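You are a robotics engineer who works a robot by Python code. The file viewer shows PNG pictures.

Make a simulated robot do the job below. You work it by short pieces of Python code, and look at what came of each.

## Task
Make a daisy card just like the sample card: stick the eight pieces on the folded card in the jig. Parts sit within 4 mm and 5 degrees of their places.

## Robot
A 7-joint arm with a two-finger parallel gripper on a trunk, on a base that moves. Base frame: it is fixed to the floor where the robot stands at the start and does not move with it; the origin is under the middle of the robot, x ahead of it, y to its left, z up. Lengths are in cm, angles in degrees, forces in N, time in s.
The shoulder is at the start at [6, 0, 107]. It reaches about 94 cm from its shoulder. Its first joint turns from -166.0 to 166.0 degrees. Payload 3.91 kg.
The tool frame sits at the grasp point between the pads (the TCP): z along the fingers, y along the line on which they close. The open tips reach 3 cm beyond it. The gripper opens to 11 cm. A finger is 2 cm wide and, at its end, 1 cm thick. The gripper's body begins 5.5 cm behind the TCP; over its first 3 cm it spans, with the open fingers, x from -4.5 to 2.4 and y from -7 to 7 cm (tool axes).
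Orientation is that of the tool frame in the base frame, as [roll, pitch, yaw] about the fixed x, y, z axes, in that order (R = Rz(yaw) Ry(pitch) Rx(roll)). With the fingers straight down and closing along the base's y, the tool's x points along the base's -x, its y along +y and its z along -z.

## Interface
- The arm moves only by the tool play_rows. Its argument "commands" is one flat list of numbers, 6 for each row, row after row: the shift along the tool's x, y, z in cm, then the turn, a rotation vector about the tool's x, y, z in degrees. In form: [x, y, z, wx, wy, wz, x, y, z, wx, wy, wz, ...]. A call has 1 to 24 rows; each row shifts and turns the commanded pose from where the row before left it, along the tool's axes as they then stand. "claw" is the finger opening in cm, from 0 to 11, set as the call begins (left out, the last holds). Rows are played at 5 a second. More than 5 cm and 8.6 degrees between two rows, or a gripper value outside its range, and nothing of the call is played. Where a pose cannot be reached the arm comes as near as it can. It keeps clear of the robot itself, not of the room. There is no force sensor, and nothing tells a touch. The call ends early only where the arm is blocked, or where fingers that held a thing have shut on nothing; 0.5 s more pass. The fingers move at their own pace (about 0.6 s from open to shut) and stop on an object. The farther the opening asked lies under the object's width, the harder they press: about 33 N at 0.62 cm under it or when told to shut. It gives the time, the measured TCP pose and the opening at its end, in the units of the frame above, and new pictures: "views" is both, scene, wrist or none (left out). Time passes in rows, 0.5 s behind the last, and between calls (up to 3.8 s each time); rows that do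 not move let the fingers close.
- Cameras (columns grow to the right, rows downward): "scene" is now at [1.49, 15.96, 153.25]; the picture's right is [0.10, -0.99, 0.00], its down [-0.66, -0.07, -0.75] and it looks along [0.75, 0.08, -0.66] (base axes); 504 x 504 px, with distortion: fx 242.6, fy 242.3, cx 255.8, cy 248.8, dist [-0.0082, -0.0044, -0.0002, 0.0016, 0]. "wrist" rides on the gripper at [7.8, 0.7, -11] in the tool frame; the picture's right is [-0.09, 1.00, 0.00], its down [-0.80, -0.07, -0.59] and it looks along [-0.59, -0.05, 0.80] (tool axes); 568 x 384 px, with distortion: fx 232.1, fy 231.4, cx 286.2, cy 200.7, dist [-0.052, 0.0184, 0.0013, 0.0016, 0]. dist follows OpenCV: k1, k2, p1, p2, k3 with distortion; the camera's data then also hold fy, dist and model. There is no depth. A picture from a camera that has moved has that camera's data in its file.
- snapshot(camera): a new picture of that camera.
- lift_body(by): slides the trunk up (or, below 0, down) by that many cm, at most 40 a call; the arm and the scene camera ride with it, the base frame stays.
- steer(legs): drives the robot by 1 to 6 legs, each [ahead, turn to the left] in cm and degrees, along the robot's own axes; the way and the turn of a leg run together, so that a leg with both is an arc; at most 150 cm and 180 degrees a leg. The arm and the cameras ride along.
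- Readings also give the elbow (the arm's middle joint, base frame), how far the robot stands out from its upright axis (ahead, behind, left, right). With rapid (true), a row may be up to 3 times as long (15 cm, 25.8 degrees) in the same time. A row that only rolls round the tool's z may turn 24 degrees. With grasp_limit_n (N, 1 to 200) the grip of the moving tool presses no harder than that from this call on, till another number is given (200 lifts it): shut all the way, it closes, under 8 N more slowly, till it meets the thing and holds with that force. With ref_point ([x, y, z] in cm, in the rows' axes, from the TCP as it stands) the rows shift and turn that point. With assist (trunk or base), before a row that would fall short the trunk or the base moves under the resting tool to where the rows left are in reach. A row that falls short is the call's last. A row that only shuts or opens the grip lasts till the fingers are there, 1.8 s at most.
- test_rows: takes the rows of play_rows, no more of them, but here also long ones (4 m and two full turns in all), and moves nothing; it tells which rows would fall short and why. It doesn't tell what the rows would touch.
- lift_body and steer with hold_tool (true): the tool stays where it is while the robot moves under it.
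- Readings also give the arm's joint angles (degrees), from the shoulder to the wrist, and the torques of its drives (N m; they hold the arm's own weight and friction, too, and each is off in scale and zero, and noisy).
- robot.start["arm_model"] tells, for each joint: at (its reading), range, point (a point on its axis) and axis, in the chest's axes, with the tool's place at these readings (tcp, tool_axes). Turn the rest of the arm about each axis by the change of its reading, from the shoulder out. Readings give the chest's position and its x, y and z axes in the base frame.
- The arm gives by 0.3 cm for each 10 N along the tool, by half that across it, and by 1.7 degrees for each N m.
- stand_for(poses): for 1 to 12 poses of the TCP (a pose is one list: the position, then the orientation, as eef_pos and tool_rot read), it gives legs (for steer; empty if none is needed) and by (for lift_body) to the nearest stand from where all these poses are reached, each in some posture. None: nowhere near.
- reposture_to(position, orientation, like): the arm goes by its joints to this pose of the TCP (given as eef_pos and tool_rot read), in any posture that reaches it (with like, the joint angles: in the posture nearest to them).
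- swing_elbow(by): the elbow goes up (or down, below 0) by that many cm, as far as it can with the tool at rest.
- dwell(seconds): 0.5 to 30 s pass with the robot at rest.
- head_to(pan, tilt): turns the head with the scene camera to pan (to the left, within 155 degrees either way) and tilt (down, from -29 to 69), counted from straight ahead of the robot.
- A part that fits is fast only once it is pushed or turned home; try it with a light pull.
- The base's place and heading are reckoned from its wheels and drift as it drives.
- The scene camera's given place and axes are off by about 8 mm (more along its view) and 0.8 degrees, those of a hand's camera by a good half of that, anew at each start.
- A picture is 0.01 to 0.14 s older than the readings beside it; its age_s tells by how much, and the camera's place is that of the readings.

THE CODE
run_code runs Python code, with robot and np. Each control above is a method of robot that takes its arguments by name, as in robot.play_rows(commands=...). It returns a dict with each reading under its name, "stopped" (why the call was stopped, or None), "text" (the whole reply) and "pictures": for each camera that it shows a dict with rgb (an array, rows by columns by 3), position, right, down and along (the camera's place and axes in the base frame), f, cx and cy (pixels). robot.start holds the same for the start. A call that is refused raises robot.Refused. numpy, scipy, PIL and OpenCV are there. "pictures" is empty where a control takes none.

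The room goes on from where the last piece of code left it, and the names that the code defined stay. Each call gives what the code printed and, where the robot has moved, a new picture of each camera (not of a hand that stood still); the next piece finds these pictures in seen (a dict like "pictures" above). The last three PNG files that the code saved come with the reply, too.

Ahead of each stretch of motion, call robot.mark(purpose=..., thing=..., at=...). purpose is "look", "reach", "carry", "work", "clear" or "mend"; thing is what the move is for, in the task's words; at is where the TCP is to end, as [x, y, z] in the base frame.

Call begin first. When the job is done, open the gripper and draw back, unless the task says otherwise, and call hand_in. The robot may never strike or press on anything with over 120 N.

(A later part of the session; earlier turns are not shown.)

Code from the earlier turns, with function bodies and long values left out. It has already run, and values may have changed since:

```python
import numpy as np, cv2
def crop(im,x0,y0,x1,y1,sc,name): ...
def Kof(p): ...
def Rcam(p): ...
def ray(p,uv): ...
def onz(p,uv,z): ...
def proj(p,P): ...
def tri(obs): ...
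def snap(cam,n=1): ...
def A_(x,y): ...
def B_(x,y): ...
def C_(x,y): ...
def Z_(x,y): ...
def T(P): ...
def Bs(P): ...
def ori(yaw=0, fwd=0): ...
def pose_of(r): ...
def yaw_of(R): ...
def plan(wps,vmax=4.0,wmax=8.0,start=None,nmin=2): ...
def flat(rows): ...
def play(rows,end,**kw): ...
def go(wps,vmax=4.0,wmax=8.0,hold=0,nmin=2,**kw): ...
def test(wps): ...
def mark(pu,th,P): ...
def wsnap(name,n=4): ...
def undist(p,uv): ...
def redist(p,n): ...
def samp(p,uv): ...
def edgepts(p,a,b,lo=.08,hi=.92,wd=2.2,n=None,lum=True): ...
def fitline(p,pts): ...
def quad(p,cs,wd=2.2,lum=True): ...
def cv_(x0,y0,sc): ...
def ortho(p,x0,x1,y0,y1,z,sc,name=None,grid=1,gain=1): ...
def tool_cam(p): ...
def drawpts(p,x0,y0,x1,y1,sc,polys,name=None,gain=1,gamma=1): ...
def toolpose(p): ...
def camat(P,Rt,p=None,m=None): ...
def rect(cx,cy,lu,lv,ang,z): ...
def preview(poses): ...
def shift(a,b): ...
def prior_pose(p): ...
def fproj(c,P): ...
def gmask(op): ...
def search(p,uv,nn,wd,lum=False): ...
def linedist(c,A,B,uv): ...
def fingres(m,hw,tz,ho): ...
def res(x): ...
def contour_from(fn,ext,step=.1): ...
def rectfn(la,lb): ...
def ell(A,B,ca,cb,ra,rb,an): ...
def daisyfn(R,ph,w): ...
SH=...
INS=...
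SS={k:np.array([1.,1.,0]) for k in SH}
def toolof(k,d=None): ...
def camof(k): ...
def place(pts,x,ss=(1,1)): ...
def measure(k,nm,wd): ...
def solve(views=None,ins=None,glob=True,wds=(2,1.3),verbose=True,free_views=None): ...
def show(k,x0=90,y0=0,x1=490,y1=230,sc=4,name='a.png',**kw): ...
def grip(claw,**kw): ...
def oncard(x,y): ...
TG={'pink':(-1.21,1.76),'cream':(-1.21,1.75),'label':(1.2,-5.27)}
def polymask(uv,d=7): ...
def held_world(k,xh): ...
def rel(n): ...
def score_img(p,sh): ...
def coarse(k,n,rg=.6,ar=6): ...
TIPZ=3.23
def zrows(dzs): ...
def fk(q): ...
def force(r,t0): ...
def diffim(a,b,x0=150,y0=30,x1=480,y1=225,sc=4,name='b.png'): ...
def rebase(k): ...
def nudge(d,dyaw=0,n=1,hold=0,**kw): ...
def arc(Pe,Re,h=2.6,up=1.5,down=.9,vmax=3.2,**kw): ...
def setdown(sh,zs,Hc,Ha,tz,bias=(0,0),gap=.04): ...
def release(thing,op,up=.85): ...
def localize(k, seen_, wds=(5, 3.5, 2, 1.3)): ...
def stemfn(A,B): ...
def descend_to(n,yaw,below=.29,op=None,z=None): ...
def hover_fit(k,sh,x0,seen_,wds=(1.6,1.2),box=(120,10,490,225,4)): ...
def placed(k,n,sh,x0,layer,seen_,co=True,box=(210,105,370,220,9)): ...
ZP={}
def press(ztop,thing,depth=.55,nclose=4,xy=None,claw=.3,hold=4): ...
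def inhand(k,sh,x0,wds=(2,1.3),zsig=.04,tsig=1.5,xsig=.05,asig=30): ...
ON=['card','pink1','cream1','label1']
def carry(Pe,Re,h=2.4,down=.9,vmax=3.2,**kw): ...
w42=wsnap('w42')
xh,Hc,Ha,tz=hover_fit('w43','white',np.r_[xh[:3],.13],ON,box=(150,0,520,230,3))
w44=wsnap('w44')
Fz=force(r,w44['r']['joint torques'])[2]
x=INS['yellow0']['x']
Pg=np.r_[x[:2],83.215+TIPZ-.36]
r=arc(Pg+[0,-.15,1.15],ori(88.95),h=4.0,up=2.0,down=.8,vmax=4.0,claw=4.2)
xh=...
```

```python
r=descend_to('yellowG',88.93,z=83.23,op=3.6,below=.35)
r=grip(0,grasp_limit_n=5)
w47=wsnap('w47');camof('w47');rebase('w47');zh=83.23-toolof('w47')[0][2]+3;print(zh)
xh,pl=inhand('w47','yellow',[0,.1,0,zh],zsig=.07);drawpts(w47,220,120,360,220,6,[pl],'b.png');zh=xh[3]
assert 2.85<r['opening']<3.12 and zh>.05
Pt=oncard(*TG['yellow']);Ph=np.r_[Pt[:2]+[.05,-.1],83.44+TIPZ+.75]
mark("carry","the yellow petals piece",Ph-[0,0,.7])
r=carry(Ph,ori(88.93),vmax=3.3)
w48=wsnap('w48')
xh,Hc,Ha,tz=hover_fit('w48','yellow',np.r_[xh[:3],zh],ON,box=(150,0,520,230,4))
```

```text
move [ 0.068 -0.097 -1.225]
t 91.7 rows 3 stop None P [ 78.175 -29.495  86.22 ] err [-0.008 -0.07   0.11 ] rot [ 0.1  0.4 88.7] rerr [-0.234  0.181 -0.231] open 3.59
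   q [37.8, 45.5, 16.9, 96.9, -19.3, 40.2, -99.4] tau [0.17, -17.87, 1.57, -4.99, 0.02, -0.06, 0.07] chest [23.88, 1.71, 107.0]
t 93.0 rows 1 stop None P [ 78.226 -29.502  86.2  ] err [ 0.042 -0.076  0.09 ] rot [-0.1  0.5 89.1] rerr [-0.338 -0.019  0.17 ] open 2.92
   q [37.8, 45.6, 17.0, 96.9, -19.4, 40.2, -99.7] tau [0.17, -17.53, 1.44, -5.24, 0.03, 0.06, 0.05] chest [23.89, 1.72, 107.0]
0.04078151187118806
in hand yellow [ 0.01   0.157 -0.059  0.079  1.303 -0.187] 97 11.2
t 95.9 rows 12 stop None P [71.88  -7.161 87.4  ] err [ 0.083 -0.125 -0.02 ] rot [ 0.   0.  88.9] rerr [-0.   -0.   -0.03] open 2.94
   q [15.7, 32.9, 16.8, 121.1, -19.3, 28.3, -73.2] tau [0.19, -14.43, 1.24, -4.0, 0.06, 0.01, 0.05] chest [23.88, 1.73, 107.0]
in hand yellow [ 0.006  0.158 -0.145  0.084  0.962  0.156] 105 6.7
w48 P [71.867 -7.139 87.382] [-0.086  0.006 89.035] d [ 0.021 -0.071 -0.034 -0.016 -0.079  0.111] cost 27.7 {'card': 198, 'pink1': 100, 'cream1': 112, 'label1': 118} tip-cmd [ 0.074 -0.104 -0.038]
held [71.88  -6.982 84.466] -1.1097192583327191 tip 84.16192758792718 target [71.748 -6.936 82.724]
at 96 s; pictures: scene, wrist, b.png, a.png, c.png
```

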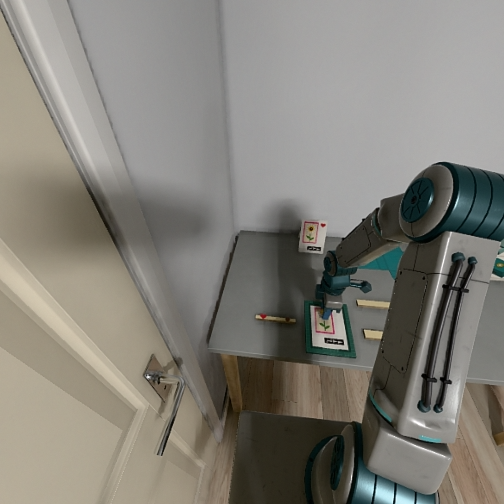

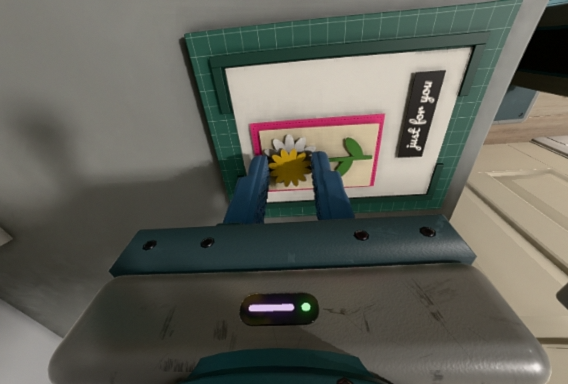

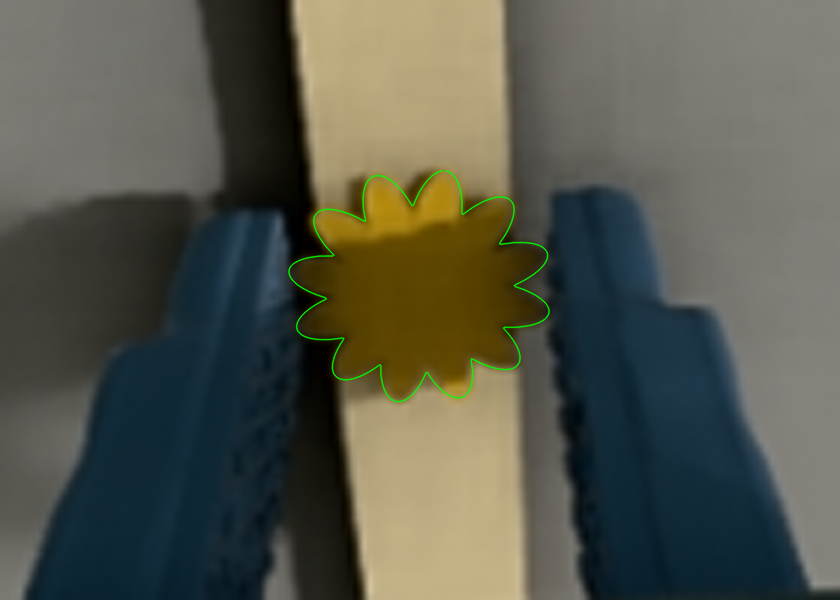

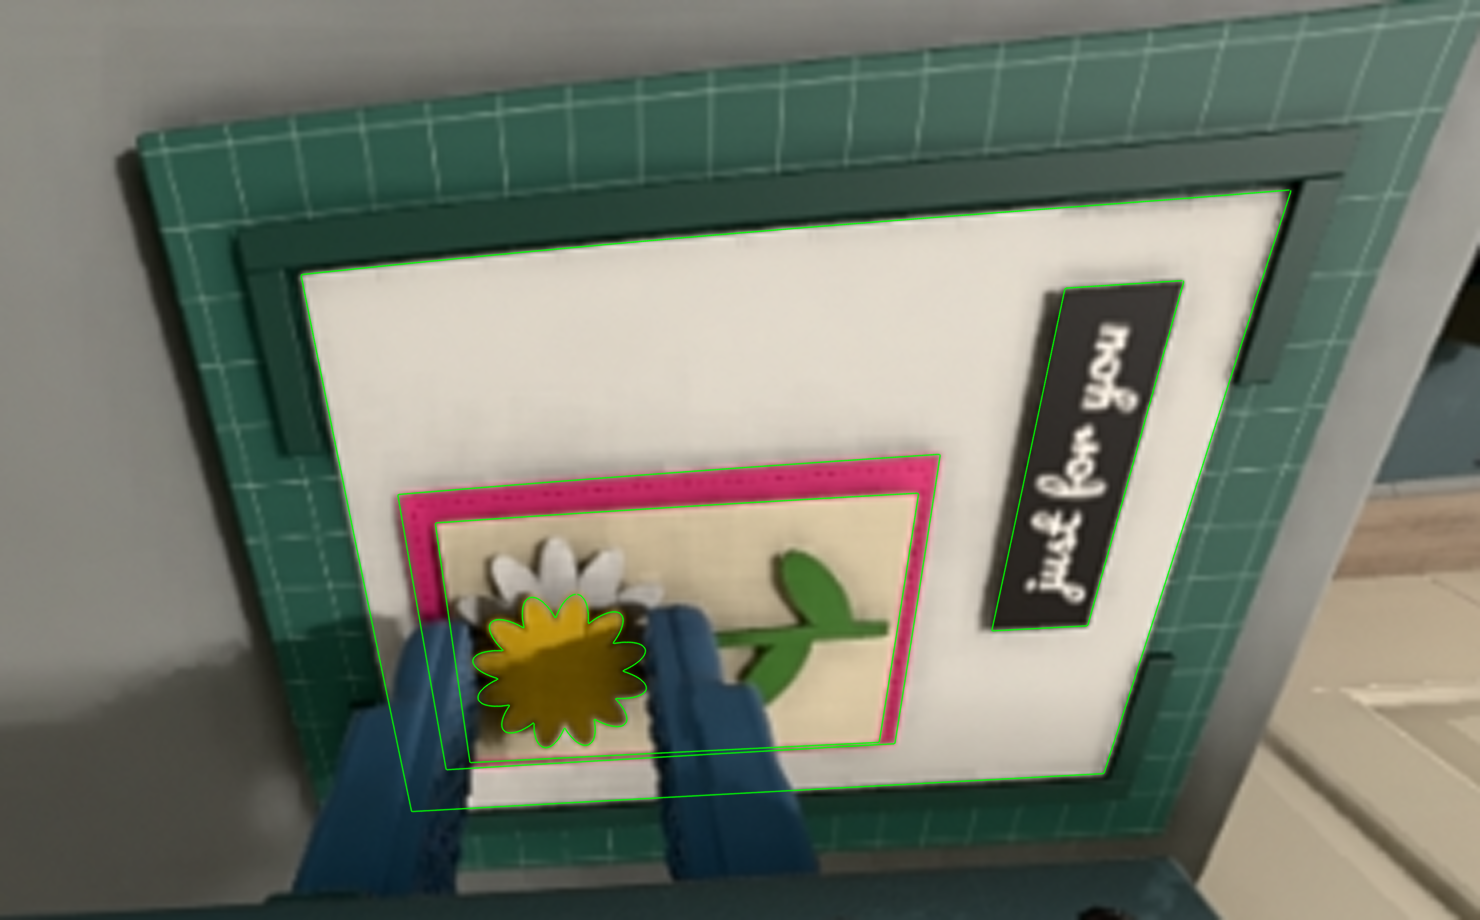

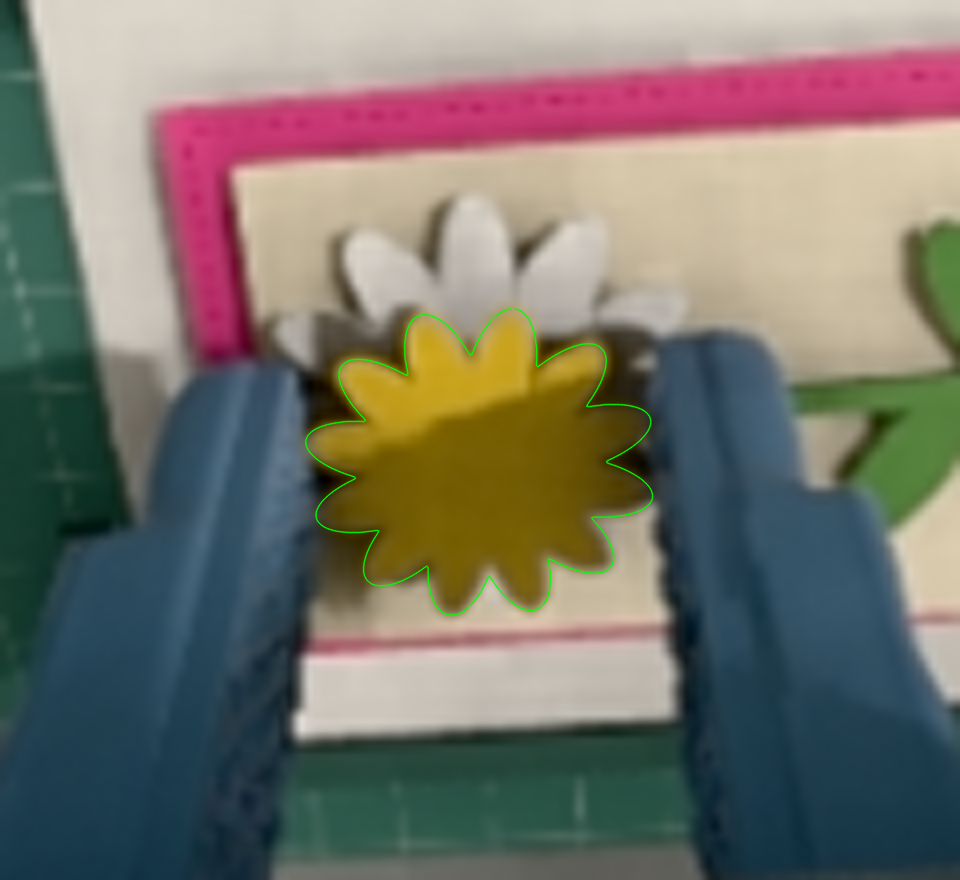

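```python
r=setdown('yellow',83.44,Hc,Ha,tz,bias=(0.02,-0.02),gap=.04)
w49=wsnap('w49');xh,Hc,Ha,tz=hover_fit('w49','yellow',np.r_[xh[:3],zh],ON,box=(150,0,520,230,3));print(force(r,w48['r']['joint torques']))
assert np.linalg.norm((Hc-oncard(*TG['yellow']))[:2])<.16 and abs(Ha+1.08)<1.5 and tz<83.6
r=release("the yellow petals piece",3.45,up=.85)
w50=wsnap('w50');placed('w50','yellow1','yellow',[Hc[0],Hc[1],Ha,83.68],4,ON)
```

```text
move [-0.112  0.026 -0.682] 0.025697832367596263
t 96.9 rows 3 stop None P [71.65  -7.062 86.78 ] err [-0.105  0.052  0.08 ] rot [-0.1  0.  89.1] rerr [ 0.005 -0.015  0.039] open 2.94
   q [15.2, 33.7, 16.3, 121.3, -19.8, 27.4, -72.8] tau [-0.13, -13.92, 1.0, -3.81, 0.0, -0.07, 0.07] chest [23.88, 1.73, 107.0]
in hand yellow [ 0.003  0.154 -0.083  0.09   0.715  0.226] 102 7.4
w49 P [71.763 -7.118 86.744] [-0.102 -0.058 89.073] d [ 0.037 -0.046 -0.005  0.053 -0.007 -0.001] cost 20.8 {'card': 198, 'pink1': 100, 'cream1': 102, 'label1': 116} tip-cmd [ 0.01  -0.001  0.044]
held [71.774 -6.961 83.835] -1.0103795323966929 tip 83.524286222128 target [71.748 -6.936 82.724]
[-0.3  0.2  1.7]
t 98.6 rows 5 stop None P [71.609 -7.091 87.62 ] err [-0.155  0.028  0.026] rot [-0.1 -0.1 89. ] rerr [ 0.042  0.002 -0.073] open 3.44
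   q [15.8, 32.6, 17.0, 121.5, -19.2, 28.3, -73.2] tau [0.24, -14.0, 1.16, -4.06, 0.04, 0.06, 0.03] chest [23.87, 1.72, 107.0]
w50 P [71.658 -7.107 87.565] [-0.145 -0.07  89.05 ] d [-0.028 -0.017 -0.054 -0.009 -0.045  0.025] cost 23.8 {'card': 197, 'pink1': 100, 'cream1': 110, 'label1': 115} tip-cmd [-0.103  0.011 -0.029]
coarse yellow1 0.46 [0.075 0.    0.    0.   ]
yellow1 [71.776 -6.93  -0.714 83.683] +- [0.008 0.013 0.311 0.02 ]
{('w50', 'card'): (197, 0.07), ('w50', 'pink1'): (100, 0.05), ('w50', 'cream1'): (109, 0.14), ('w50', 'label1'): (112, 0.15), ('w50', 'yellow1'): (122, 0.18)}
yellow1 err mm: right -0.1 up 0.3  turn 0.4  height 9.6
at 99 s; pictures: scene, wrist, c.png, a.png, b.png
```

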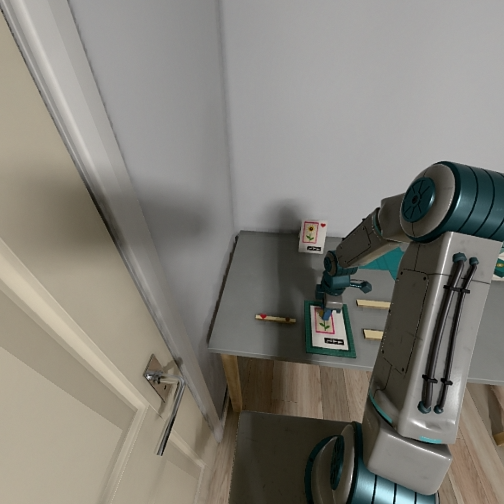

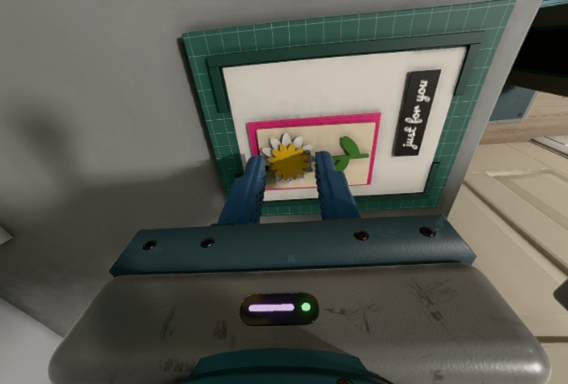

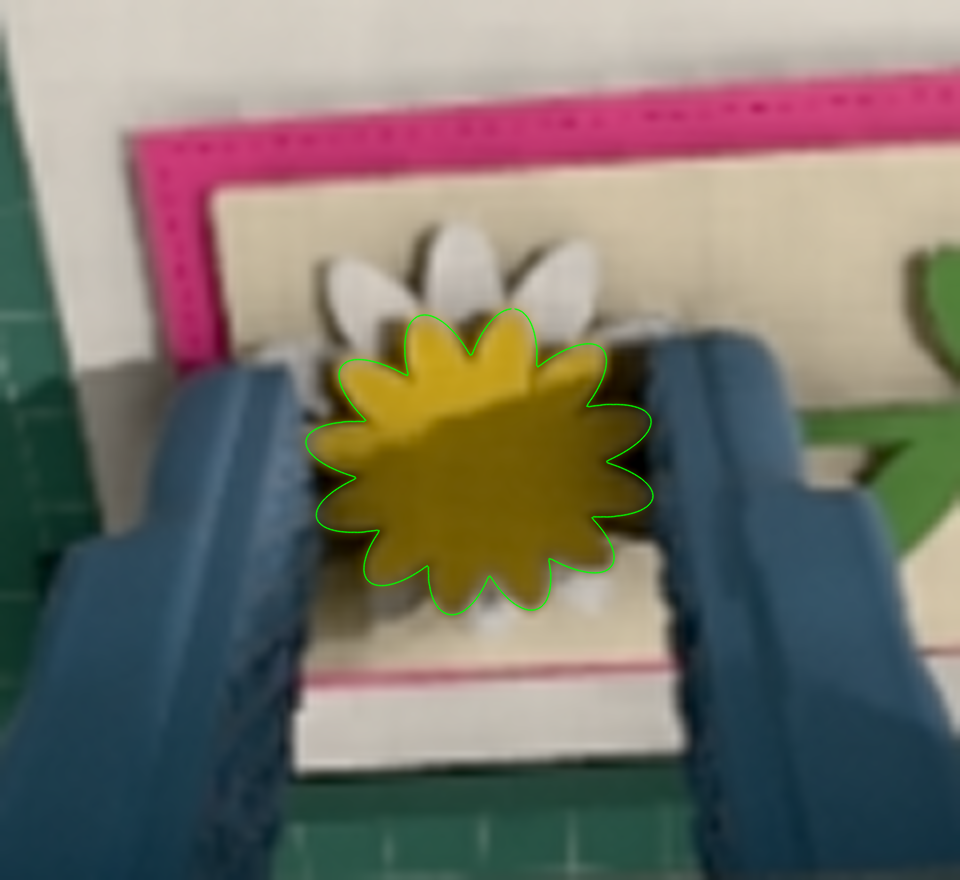

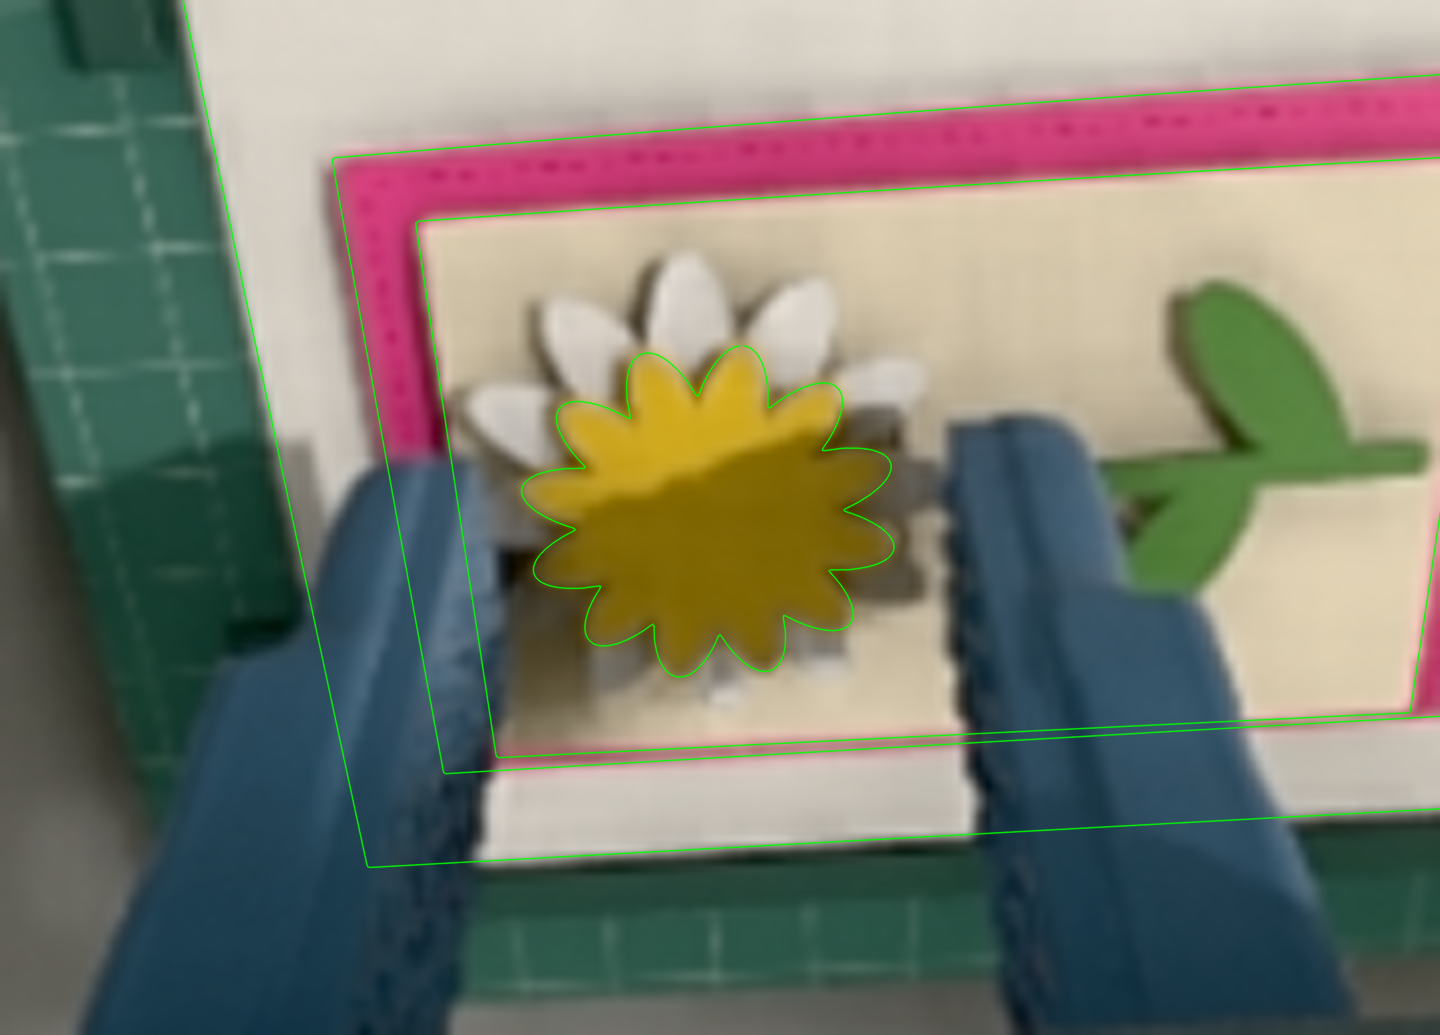

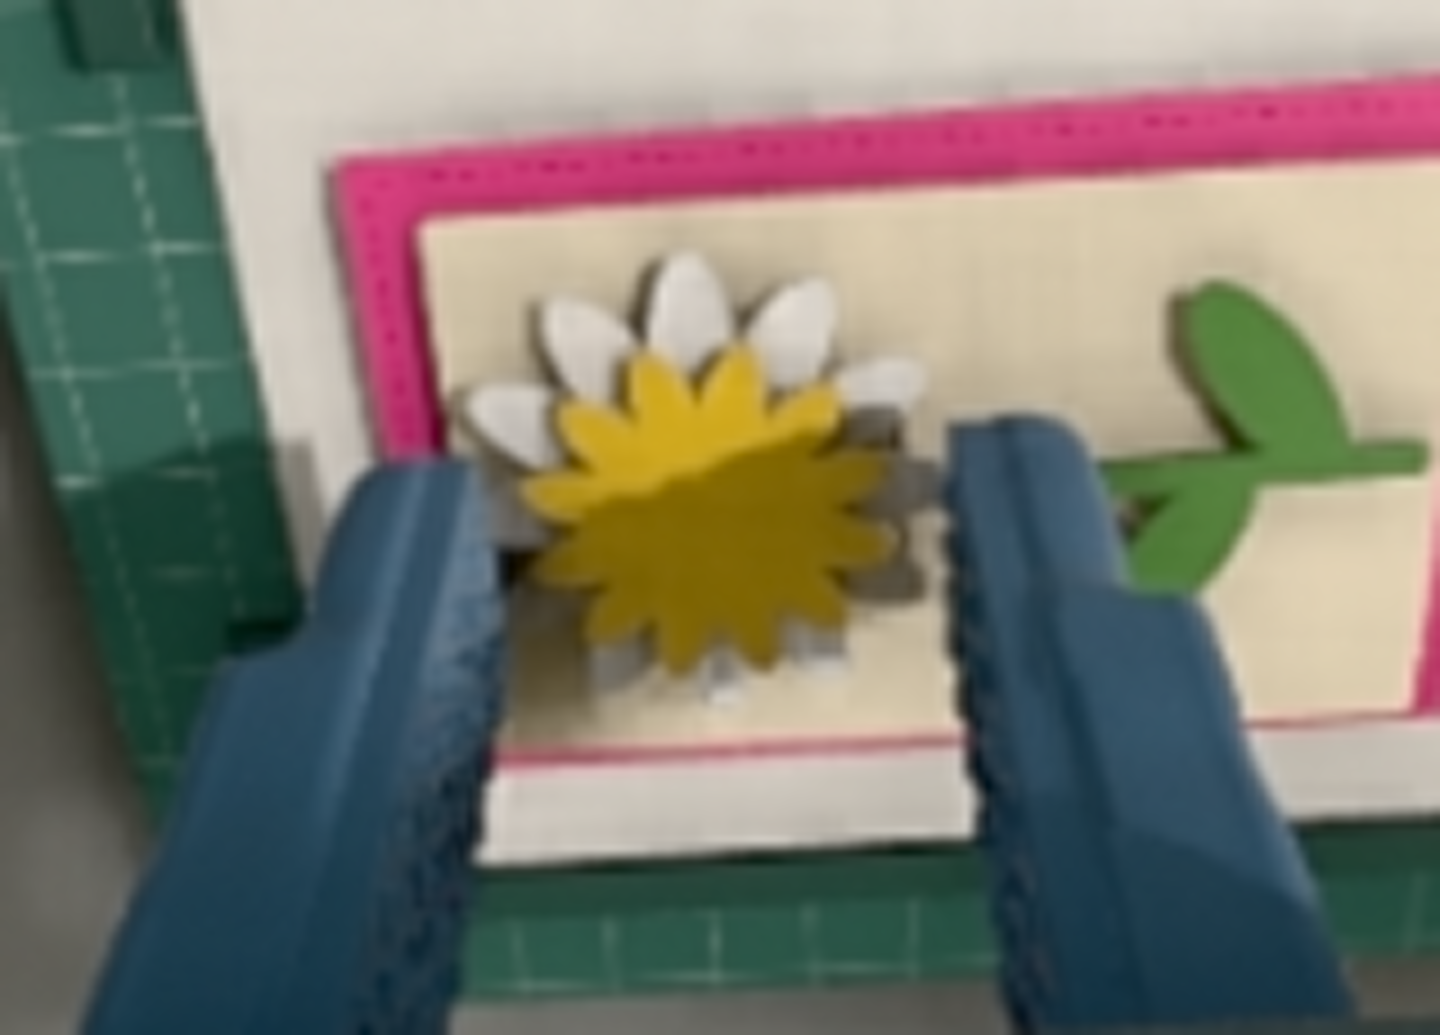

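```python
r=press(83.68,"the yellow petals piece",xy=INS['yellow1']['x'][:2],depth=.6,nclose=4,hold=5)
w51=wsnap('w51');localize('w51',ON);INS['yellow1']['views']+=['w51'];show('w51',190,105,410,225,5,'b.png',gamma=.8);INS['yellow1']['views'].remove('w51')
Fz=force(r,w50['r']['joint torques'])[2]
assert Fz>10.5
Pg=np.r_[68.8,4.9,83.22+TIPZ-.33]
mark("reach","the brown centre piece",Pg)
r=arc(Pg+[0,-.1,1.4],ori(88.95),h=3.6,up=2.0,down=.8,vmax=3.4,claw=2.9)
w52=wsnap('w52');camof('w52');rebase('w52')
drawpts(w52,220,100,360,225,9,[],'a.png',gamma=.8);ortho(camof('w52'),66,72,1,9,83.22,120,'c.png',grid=.5,gain=1.3);print(toolof('w52')[0])
```

```text
t 101.0 rows 12 stop None P [71.732 -6.942 86.81 ] err [-0.042  0.088  0.53 ] rot [-0.2 -0.1 89. ] rerr [ 0.03  -0.055 -0.05 ] open 0.29
   q [15.0, 33.7, 16.3, 121.2, -19.9, 27.4, -72.5] tau [-0.01, -9.01, 0.51, -2.18, 0.03, -0.35, 0.03] chest [23.8, 1.73, 107.03]
force est [-1.5 -0.3 13.4]
w51 P [71.782 -6.992 86.835] [-0.216 -0.051 89.059] d [ 0.038 -0.051 -0.006 -0.037 -0.015  0.034] cost 23.2 {'card': 197, 'pink1': 104, 'cream1': 119, 'label1': 115} tip-cmd [0.011 0.037 0.555]
t 102.7 rows 7 stop None P [68.781  4.855 87.58 ] err [-0.019  0.055  0.06 ] rot [-0.2  0.  89. ] rerr [-0.004 -0.2    0.05 ] open 2.89
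   q [-2.0, 31.3, 15.7, 124.1, -18.5, 26.6, -56.7] tau [0.31, -13.32, 1.09, -3.87, 0.02, -0.01, 0.06] chest [23.89, 1.77, 107.1]
[68.791  4.848 87.554]
at 103 s; pictures: scene, wrist, b.png, a.png, c.png
```

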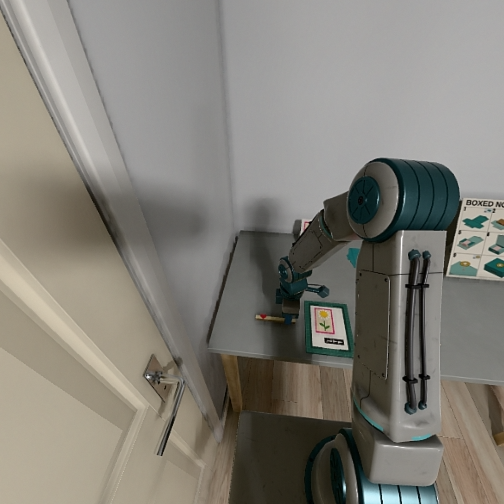

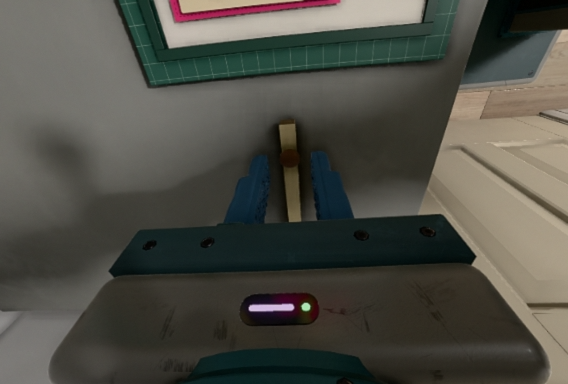

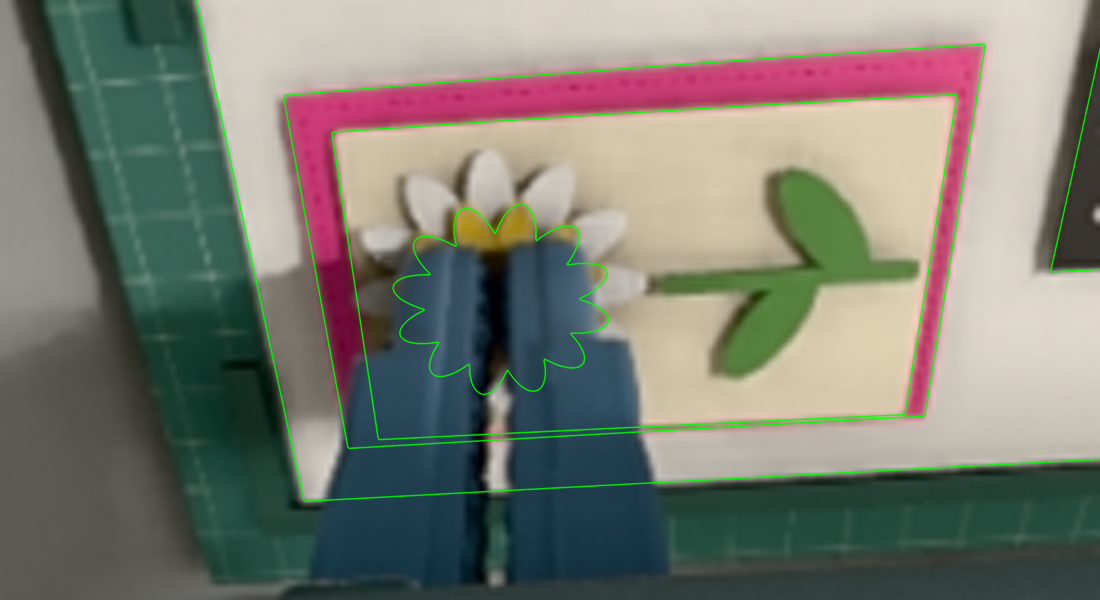

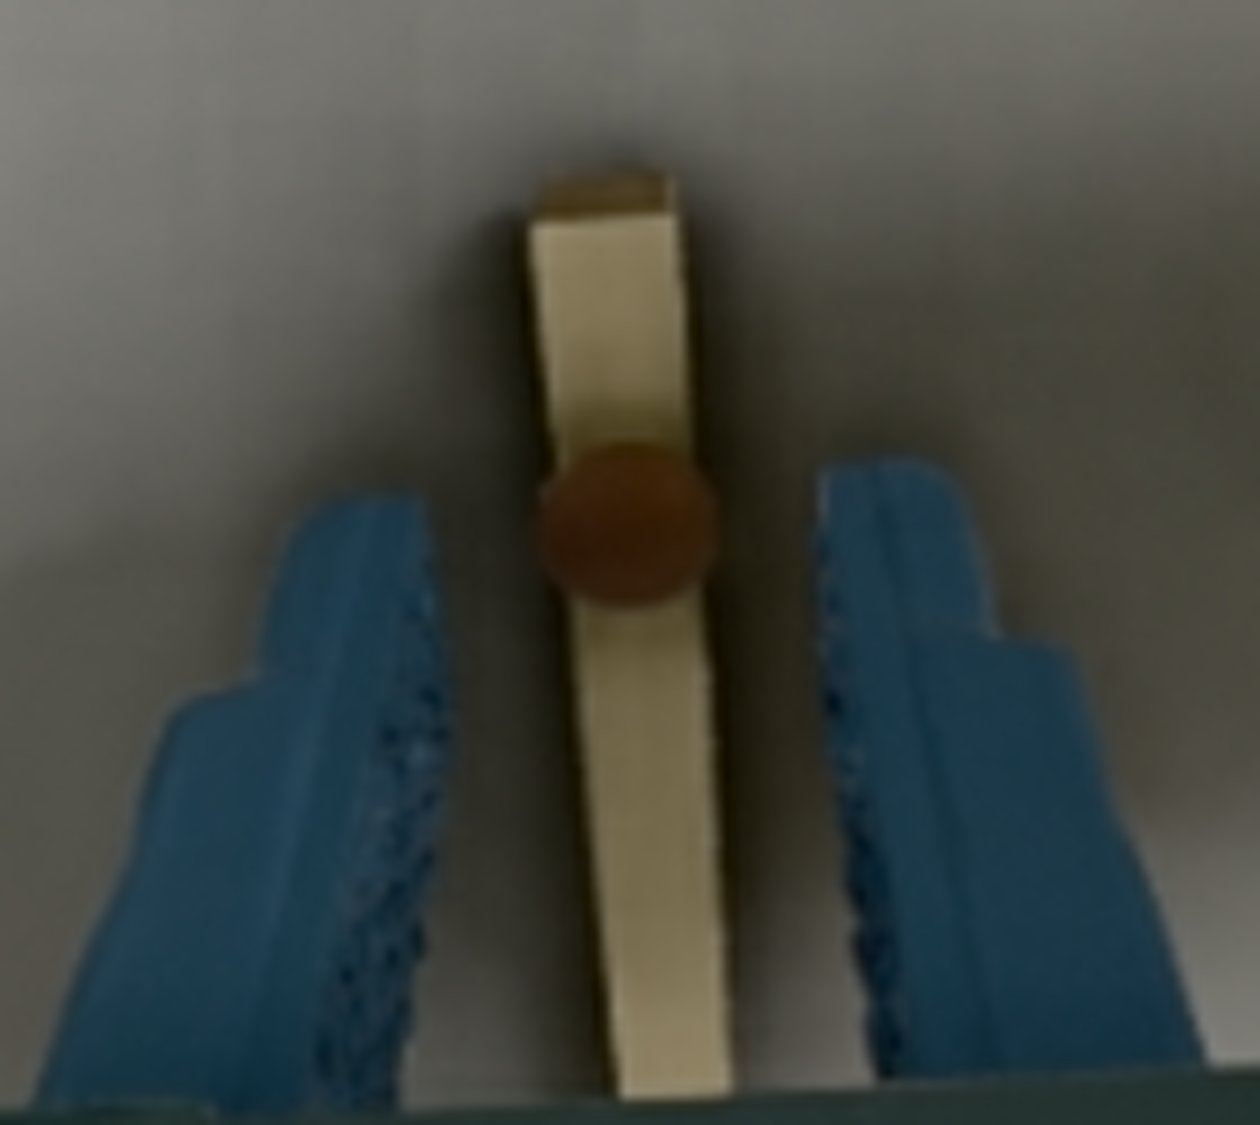

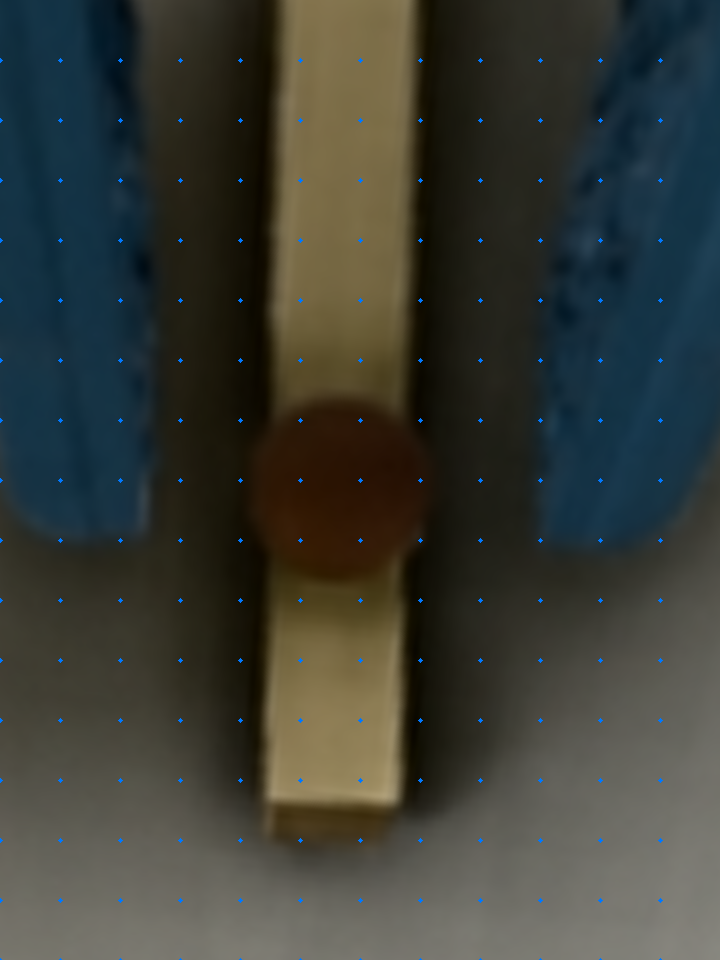

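```python
SH['dot']=contour_from(lambda A,B:A*A+B*B<.75**2,1.1,.06);SS['dot']=np.array([1.,1,0])
INS['dot0']=dict(sh='dot',x=np.array([68.82,4.92,-1.1,83.25]),views=['w52'])
r=descend_to('dot0',88.93,z=83.22,op=2.1,below=.32)
r=grip(0,grasp_limit_n=5)
w53=wsnap('w53');camof('w53');rebase('w53');zh=83.27-toolof('w53')[0][2]+3;print(zh,toolof('w53')[0])
xh,pl=inhand('w53','dot',[0,.1,0,zh],zsig=.03,asig=.1);drawpts(w53,240,125,340,215,12,[pl],'a.png',gamma=.7);
```

```text
move [ 0.027 -0.028 -1.424]
t 103.9 rows 4 stop None P [68.854  4.852 86.02 ] err [ 0.036  0.032 -0.11 ] rot [-0.2  0.  89. ] rerr [-0.009 -0.093  0.07 ] open 2.12
   q [-2.8, 33.2, 14.6, 124.0, -19.6, 24.7, -55.9] tau [-0.07, -13.45, 0.71, -3.99, 0.04, 0.0, 0.06] chest [23.87, 1.78, 107.11]
t 104.9 rows 1 stop None P [68.832  4.88  86.01 ] err [ 0.014  0.06  -0.12 ] rot [-0.2  0.1 88.7] rerr [-0.11  -0.091 -0.23 ] open 1.4
   q [-3.0, 33.2, 14.5, 124.0, -19.4, 24.7, -55.5] tau [0.06, -13.65, 1.0, -4.21, 0.05, -0.09, 0.02] chest [23.87, 1.77, 107.11]
0.1744358205876324 [68.845  4.859 86.096]
in hand dot [ 0.016  0.044 -0.     0.183  2.35   0.053] 20 2.9
at 105 s; pictures: scene, wrist, a.png
```

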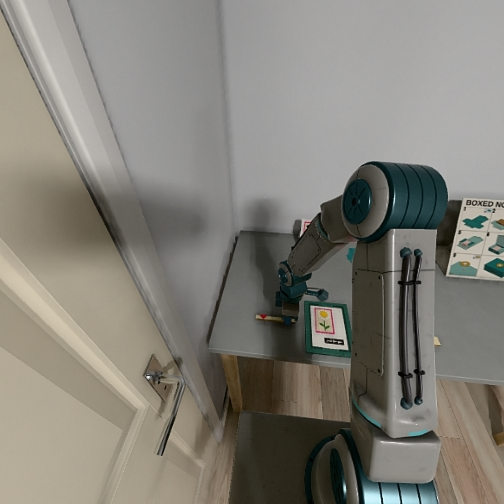

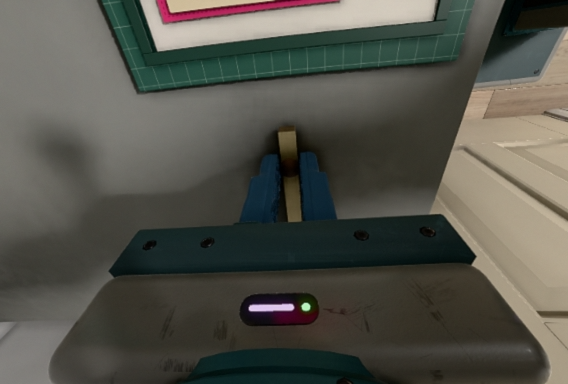

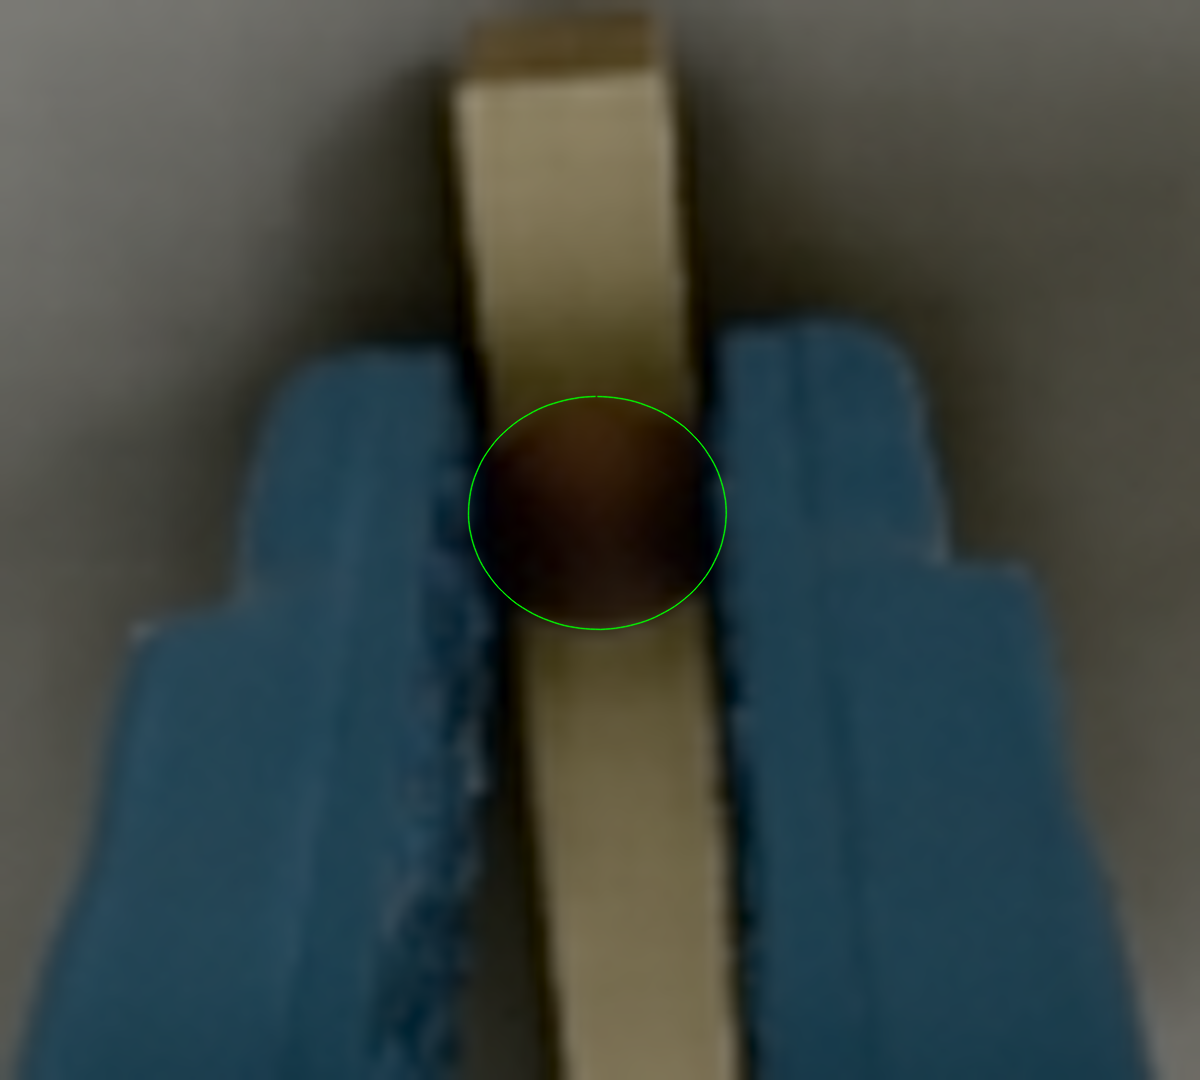

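```python
Pt=oncard(*TG['dot']);Ph=np.r_[Pt[:2]+[.02,-.05],83.68+TIPZ+.75];zh=.18
mark("carry","the brown centre piece",Ph-[0,0,.7])
r=carry(Ph,ori(88.93),vmax=2.8)
w54=wsnap('w54')
xh,Hc,Ha,tz=hover_fit('w54','dot',np.r_[xh[:2],0,zh],ON,box=(150,0,520,230,4))
```

```text
t 107.2 rows 9 stop None P [71.723 -6.876 87.74 ] err [-0.044  0.11   0.08 ] rot [ 0.3  0.1 88.6] rerr [-0.094  0.302 -0.33 ] open 1.4
   q [15.3, 32.6, 16.8, 121.0, -18.7, 29.1, -73.0] tau [-0.23, -13.34, 0.78, -4.2, -0.01, -0.05, 0.07] chest [23.86, 1.75, 107.11]
in hand dot [ 0.026  0.108  0.654  0.18  -0.351 -0.525] 30 2.7
w54 P [71.725 -6.996 87.747] [ 0.229  0.007 88.586] d [-0.015 -0.071  0.039  0.043  0.056 -0.16 ] cost 21.6 {'card': 197, 'pink1': 104, 'cream1': 114, 'label1': 114} tip-cmd [-0.055 -0.01   0.088]
held [71.742 -6.889 84.927] -0.7595943623427819 tip 84.52751192878635 target [71.748 -6.936 82.724]
at 107 s; pictures: scene, wrist, a.png, c.png
```

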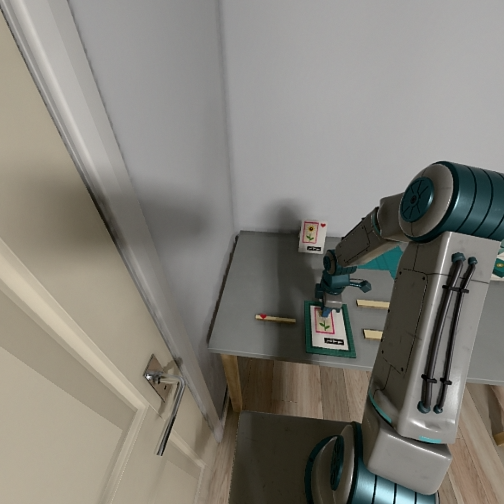

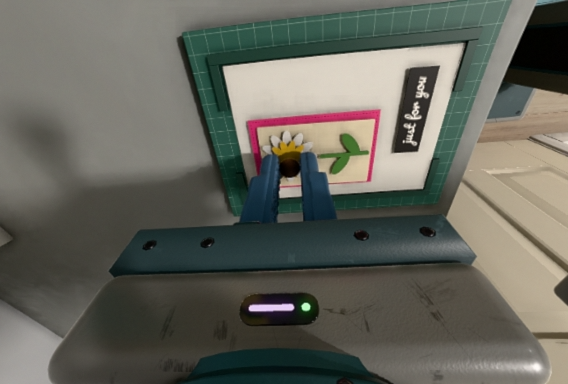

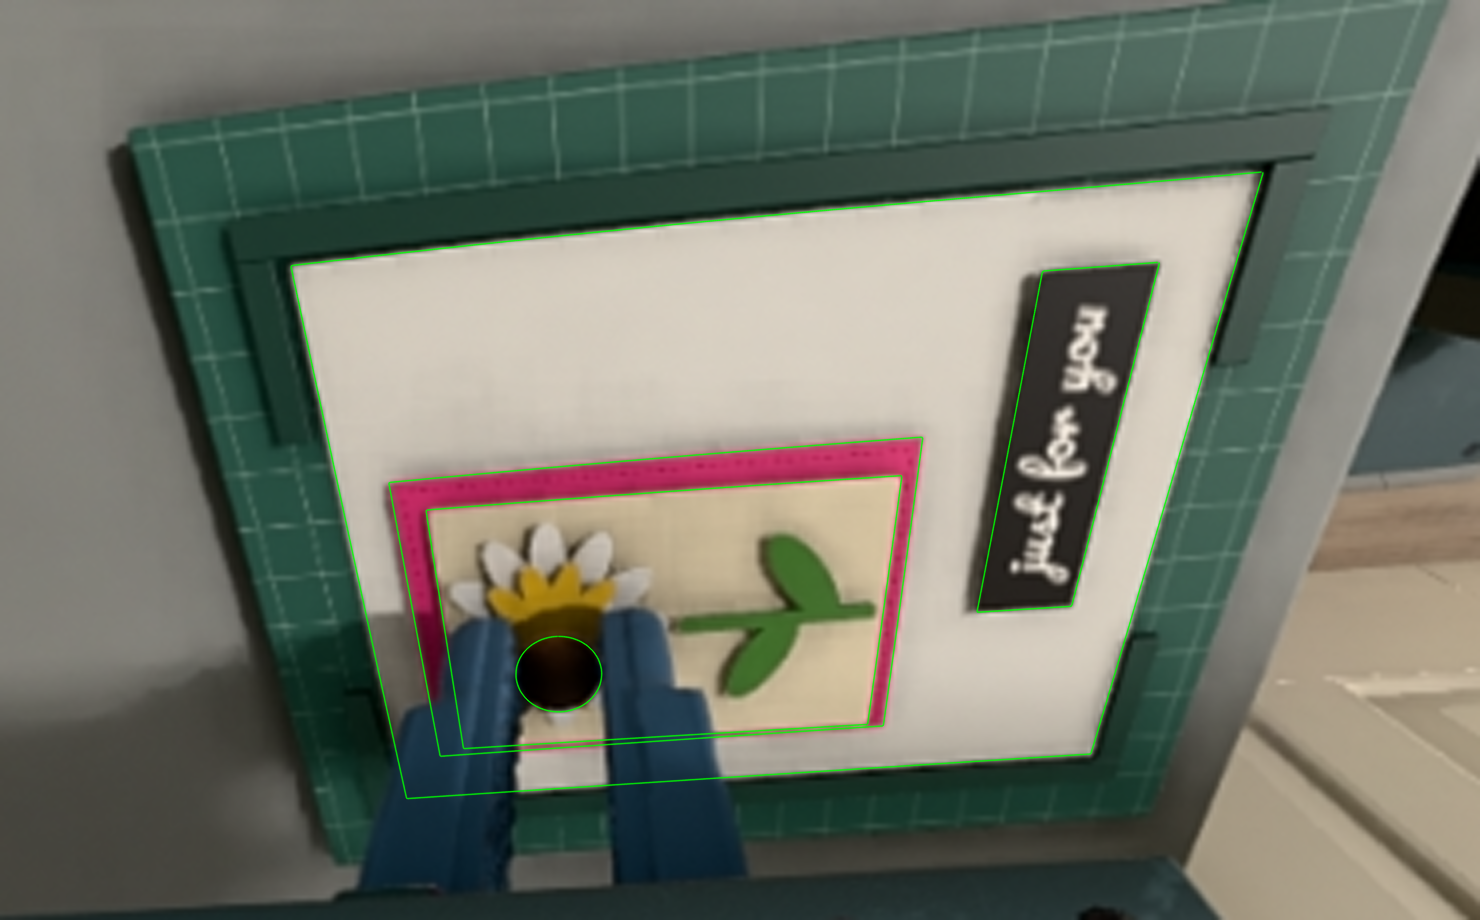

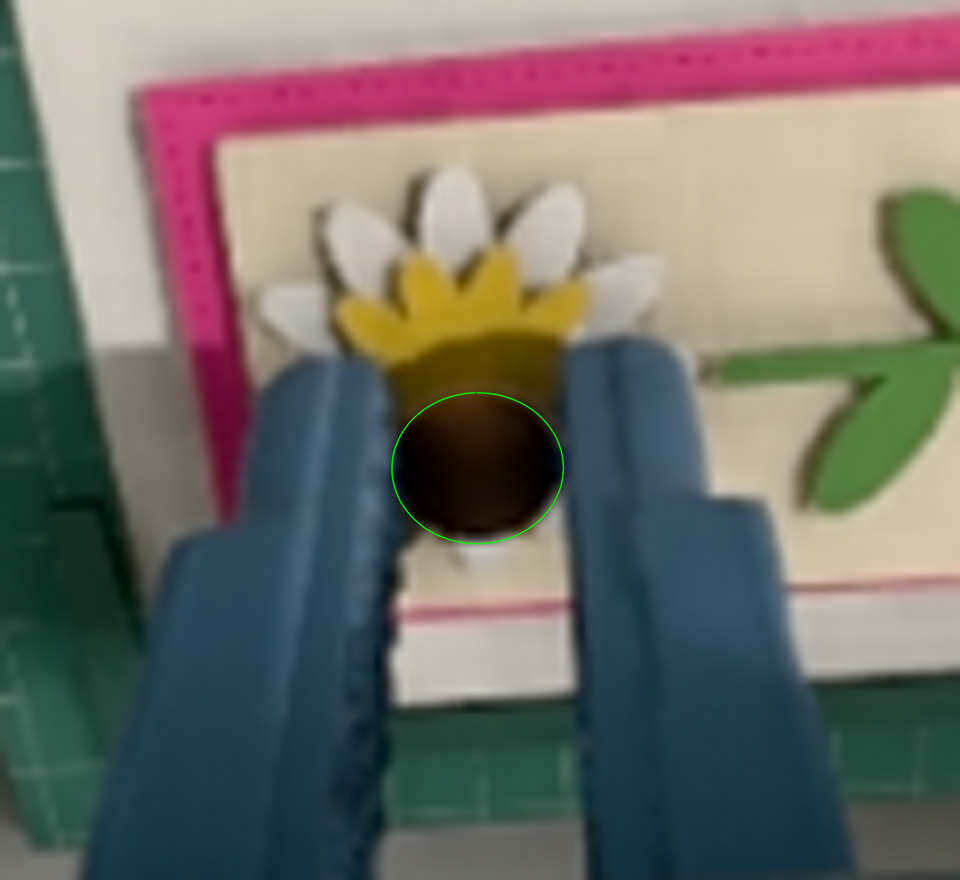

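```python
r=setdown('dot',83.68,Hc,-1.3,tz,bias=(0.02,0.02),gap=.03)
w55=wsnap('w55');xh,Hc,Ha,tz=hover_fit('w55','dot',np.r_[xh[:2],0,zh],ON,box=(150,0,520,230,3));print(force(r,w54['r']['joint torques']))
assert np.linalg.norm((Hc-oncard(*TG['dot']))[:2])<.16 and tz<83.84
r=release("the brown centre piece",1.95,up=1.15)
w56=wsnap('w56');placed('w56','dot1','dot',[Hc[0],Hc[1],-1.1,83.97],5,ON,co=False)
```

```text
move [ 0.026 -0.027 -0.818] 0.2159785740348772
t 108.3 rows 3 stop None P [71.723 -6.939 86.91 ] err [-0.028  0.084 -0.02 ] rot [ 0.2  0.2 89.1] rerr [-0.194 -0.026  0.298] open 1.4
   q [15.0, 33.7, 16.3, 120.9, -19.5, 28.1, -73.0] tau [0.04, -13.87, 0.93, -4.2, 0.04, 0.06, 0.05] chest [23.87, 1.77, 107.11]
in hand dot [ 0.028  0.089 -7.413  0.181  0.85   0.778] 29 11.7
w55 P [71.834 -7.078 86.892] [ 0.237  0.051 89.11 ] d [ 0.086 -0.101 -0.018  0.054 -0.     0.139] cost 24.2 {'card': 196, 'pink1': 105, 'cream1': 109, 'label1': 118} tip-cmd [ 0.083 -0.057 -0.038]
held [71.851 -6.991 84.073] -8.303275011128353 tip 83.67191158856099 target [71.748 -6.936 82.724]
[ 0.5 -0.1 -1.6]
t 110.0 rows 5 stop None P [71.767 -6.965 87.98 ] err [-0.067  0.113 -0.062] rot [ 0.2  0.2 89.1] rerr [-0.15  -0.034 -0.01 ] open 1.94
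   q [15.7, 32.3, 17.1, 120.8, -18.8, 29.6, -73.6] tau [0.48, -14.02, 1.38, -4.13, 0.11, 0.15, 0.0] chest [23.87, 1.77, 107.11]
w56 P [71.827 -7.045 87.995] [ 0.222  0.047 89.09 ] d [ 0.026 -0.033 -0.021  0.049 -0.001 -0.001] cost 21.5 {'card': 199, 'pink1': 99, 'cream1': 113, 'label1': 118} tip-cmd [-0.006  0.033 -0.047]
dot1 [71.817 -7.024 -1.3   83.975] +- [0.009 0.012 4.952 0.02 ]
{('w56', 'card'): (199, 0.07), ('w56', 'pink1'): (99, 0.15), ('w56', 'cream1'): (114, 0.14), ('w56', 'label1'): (118, 0.15), ('w56', 'dot1'): (54, 0.13)}
dot1 err mm: right 0.9 up 0.7  turn -0.2  height 12.5
at 110 s; pictures: scene, wrist, c.png, a.png, b.png
```

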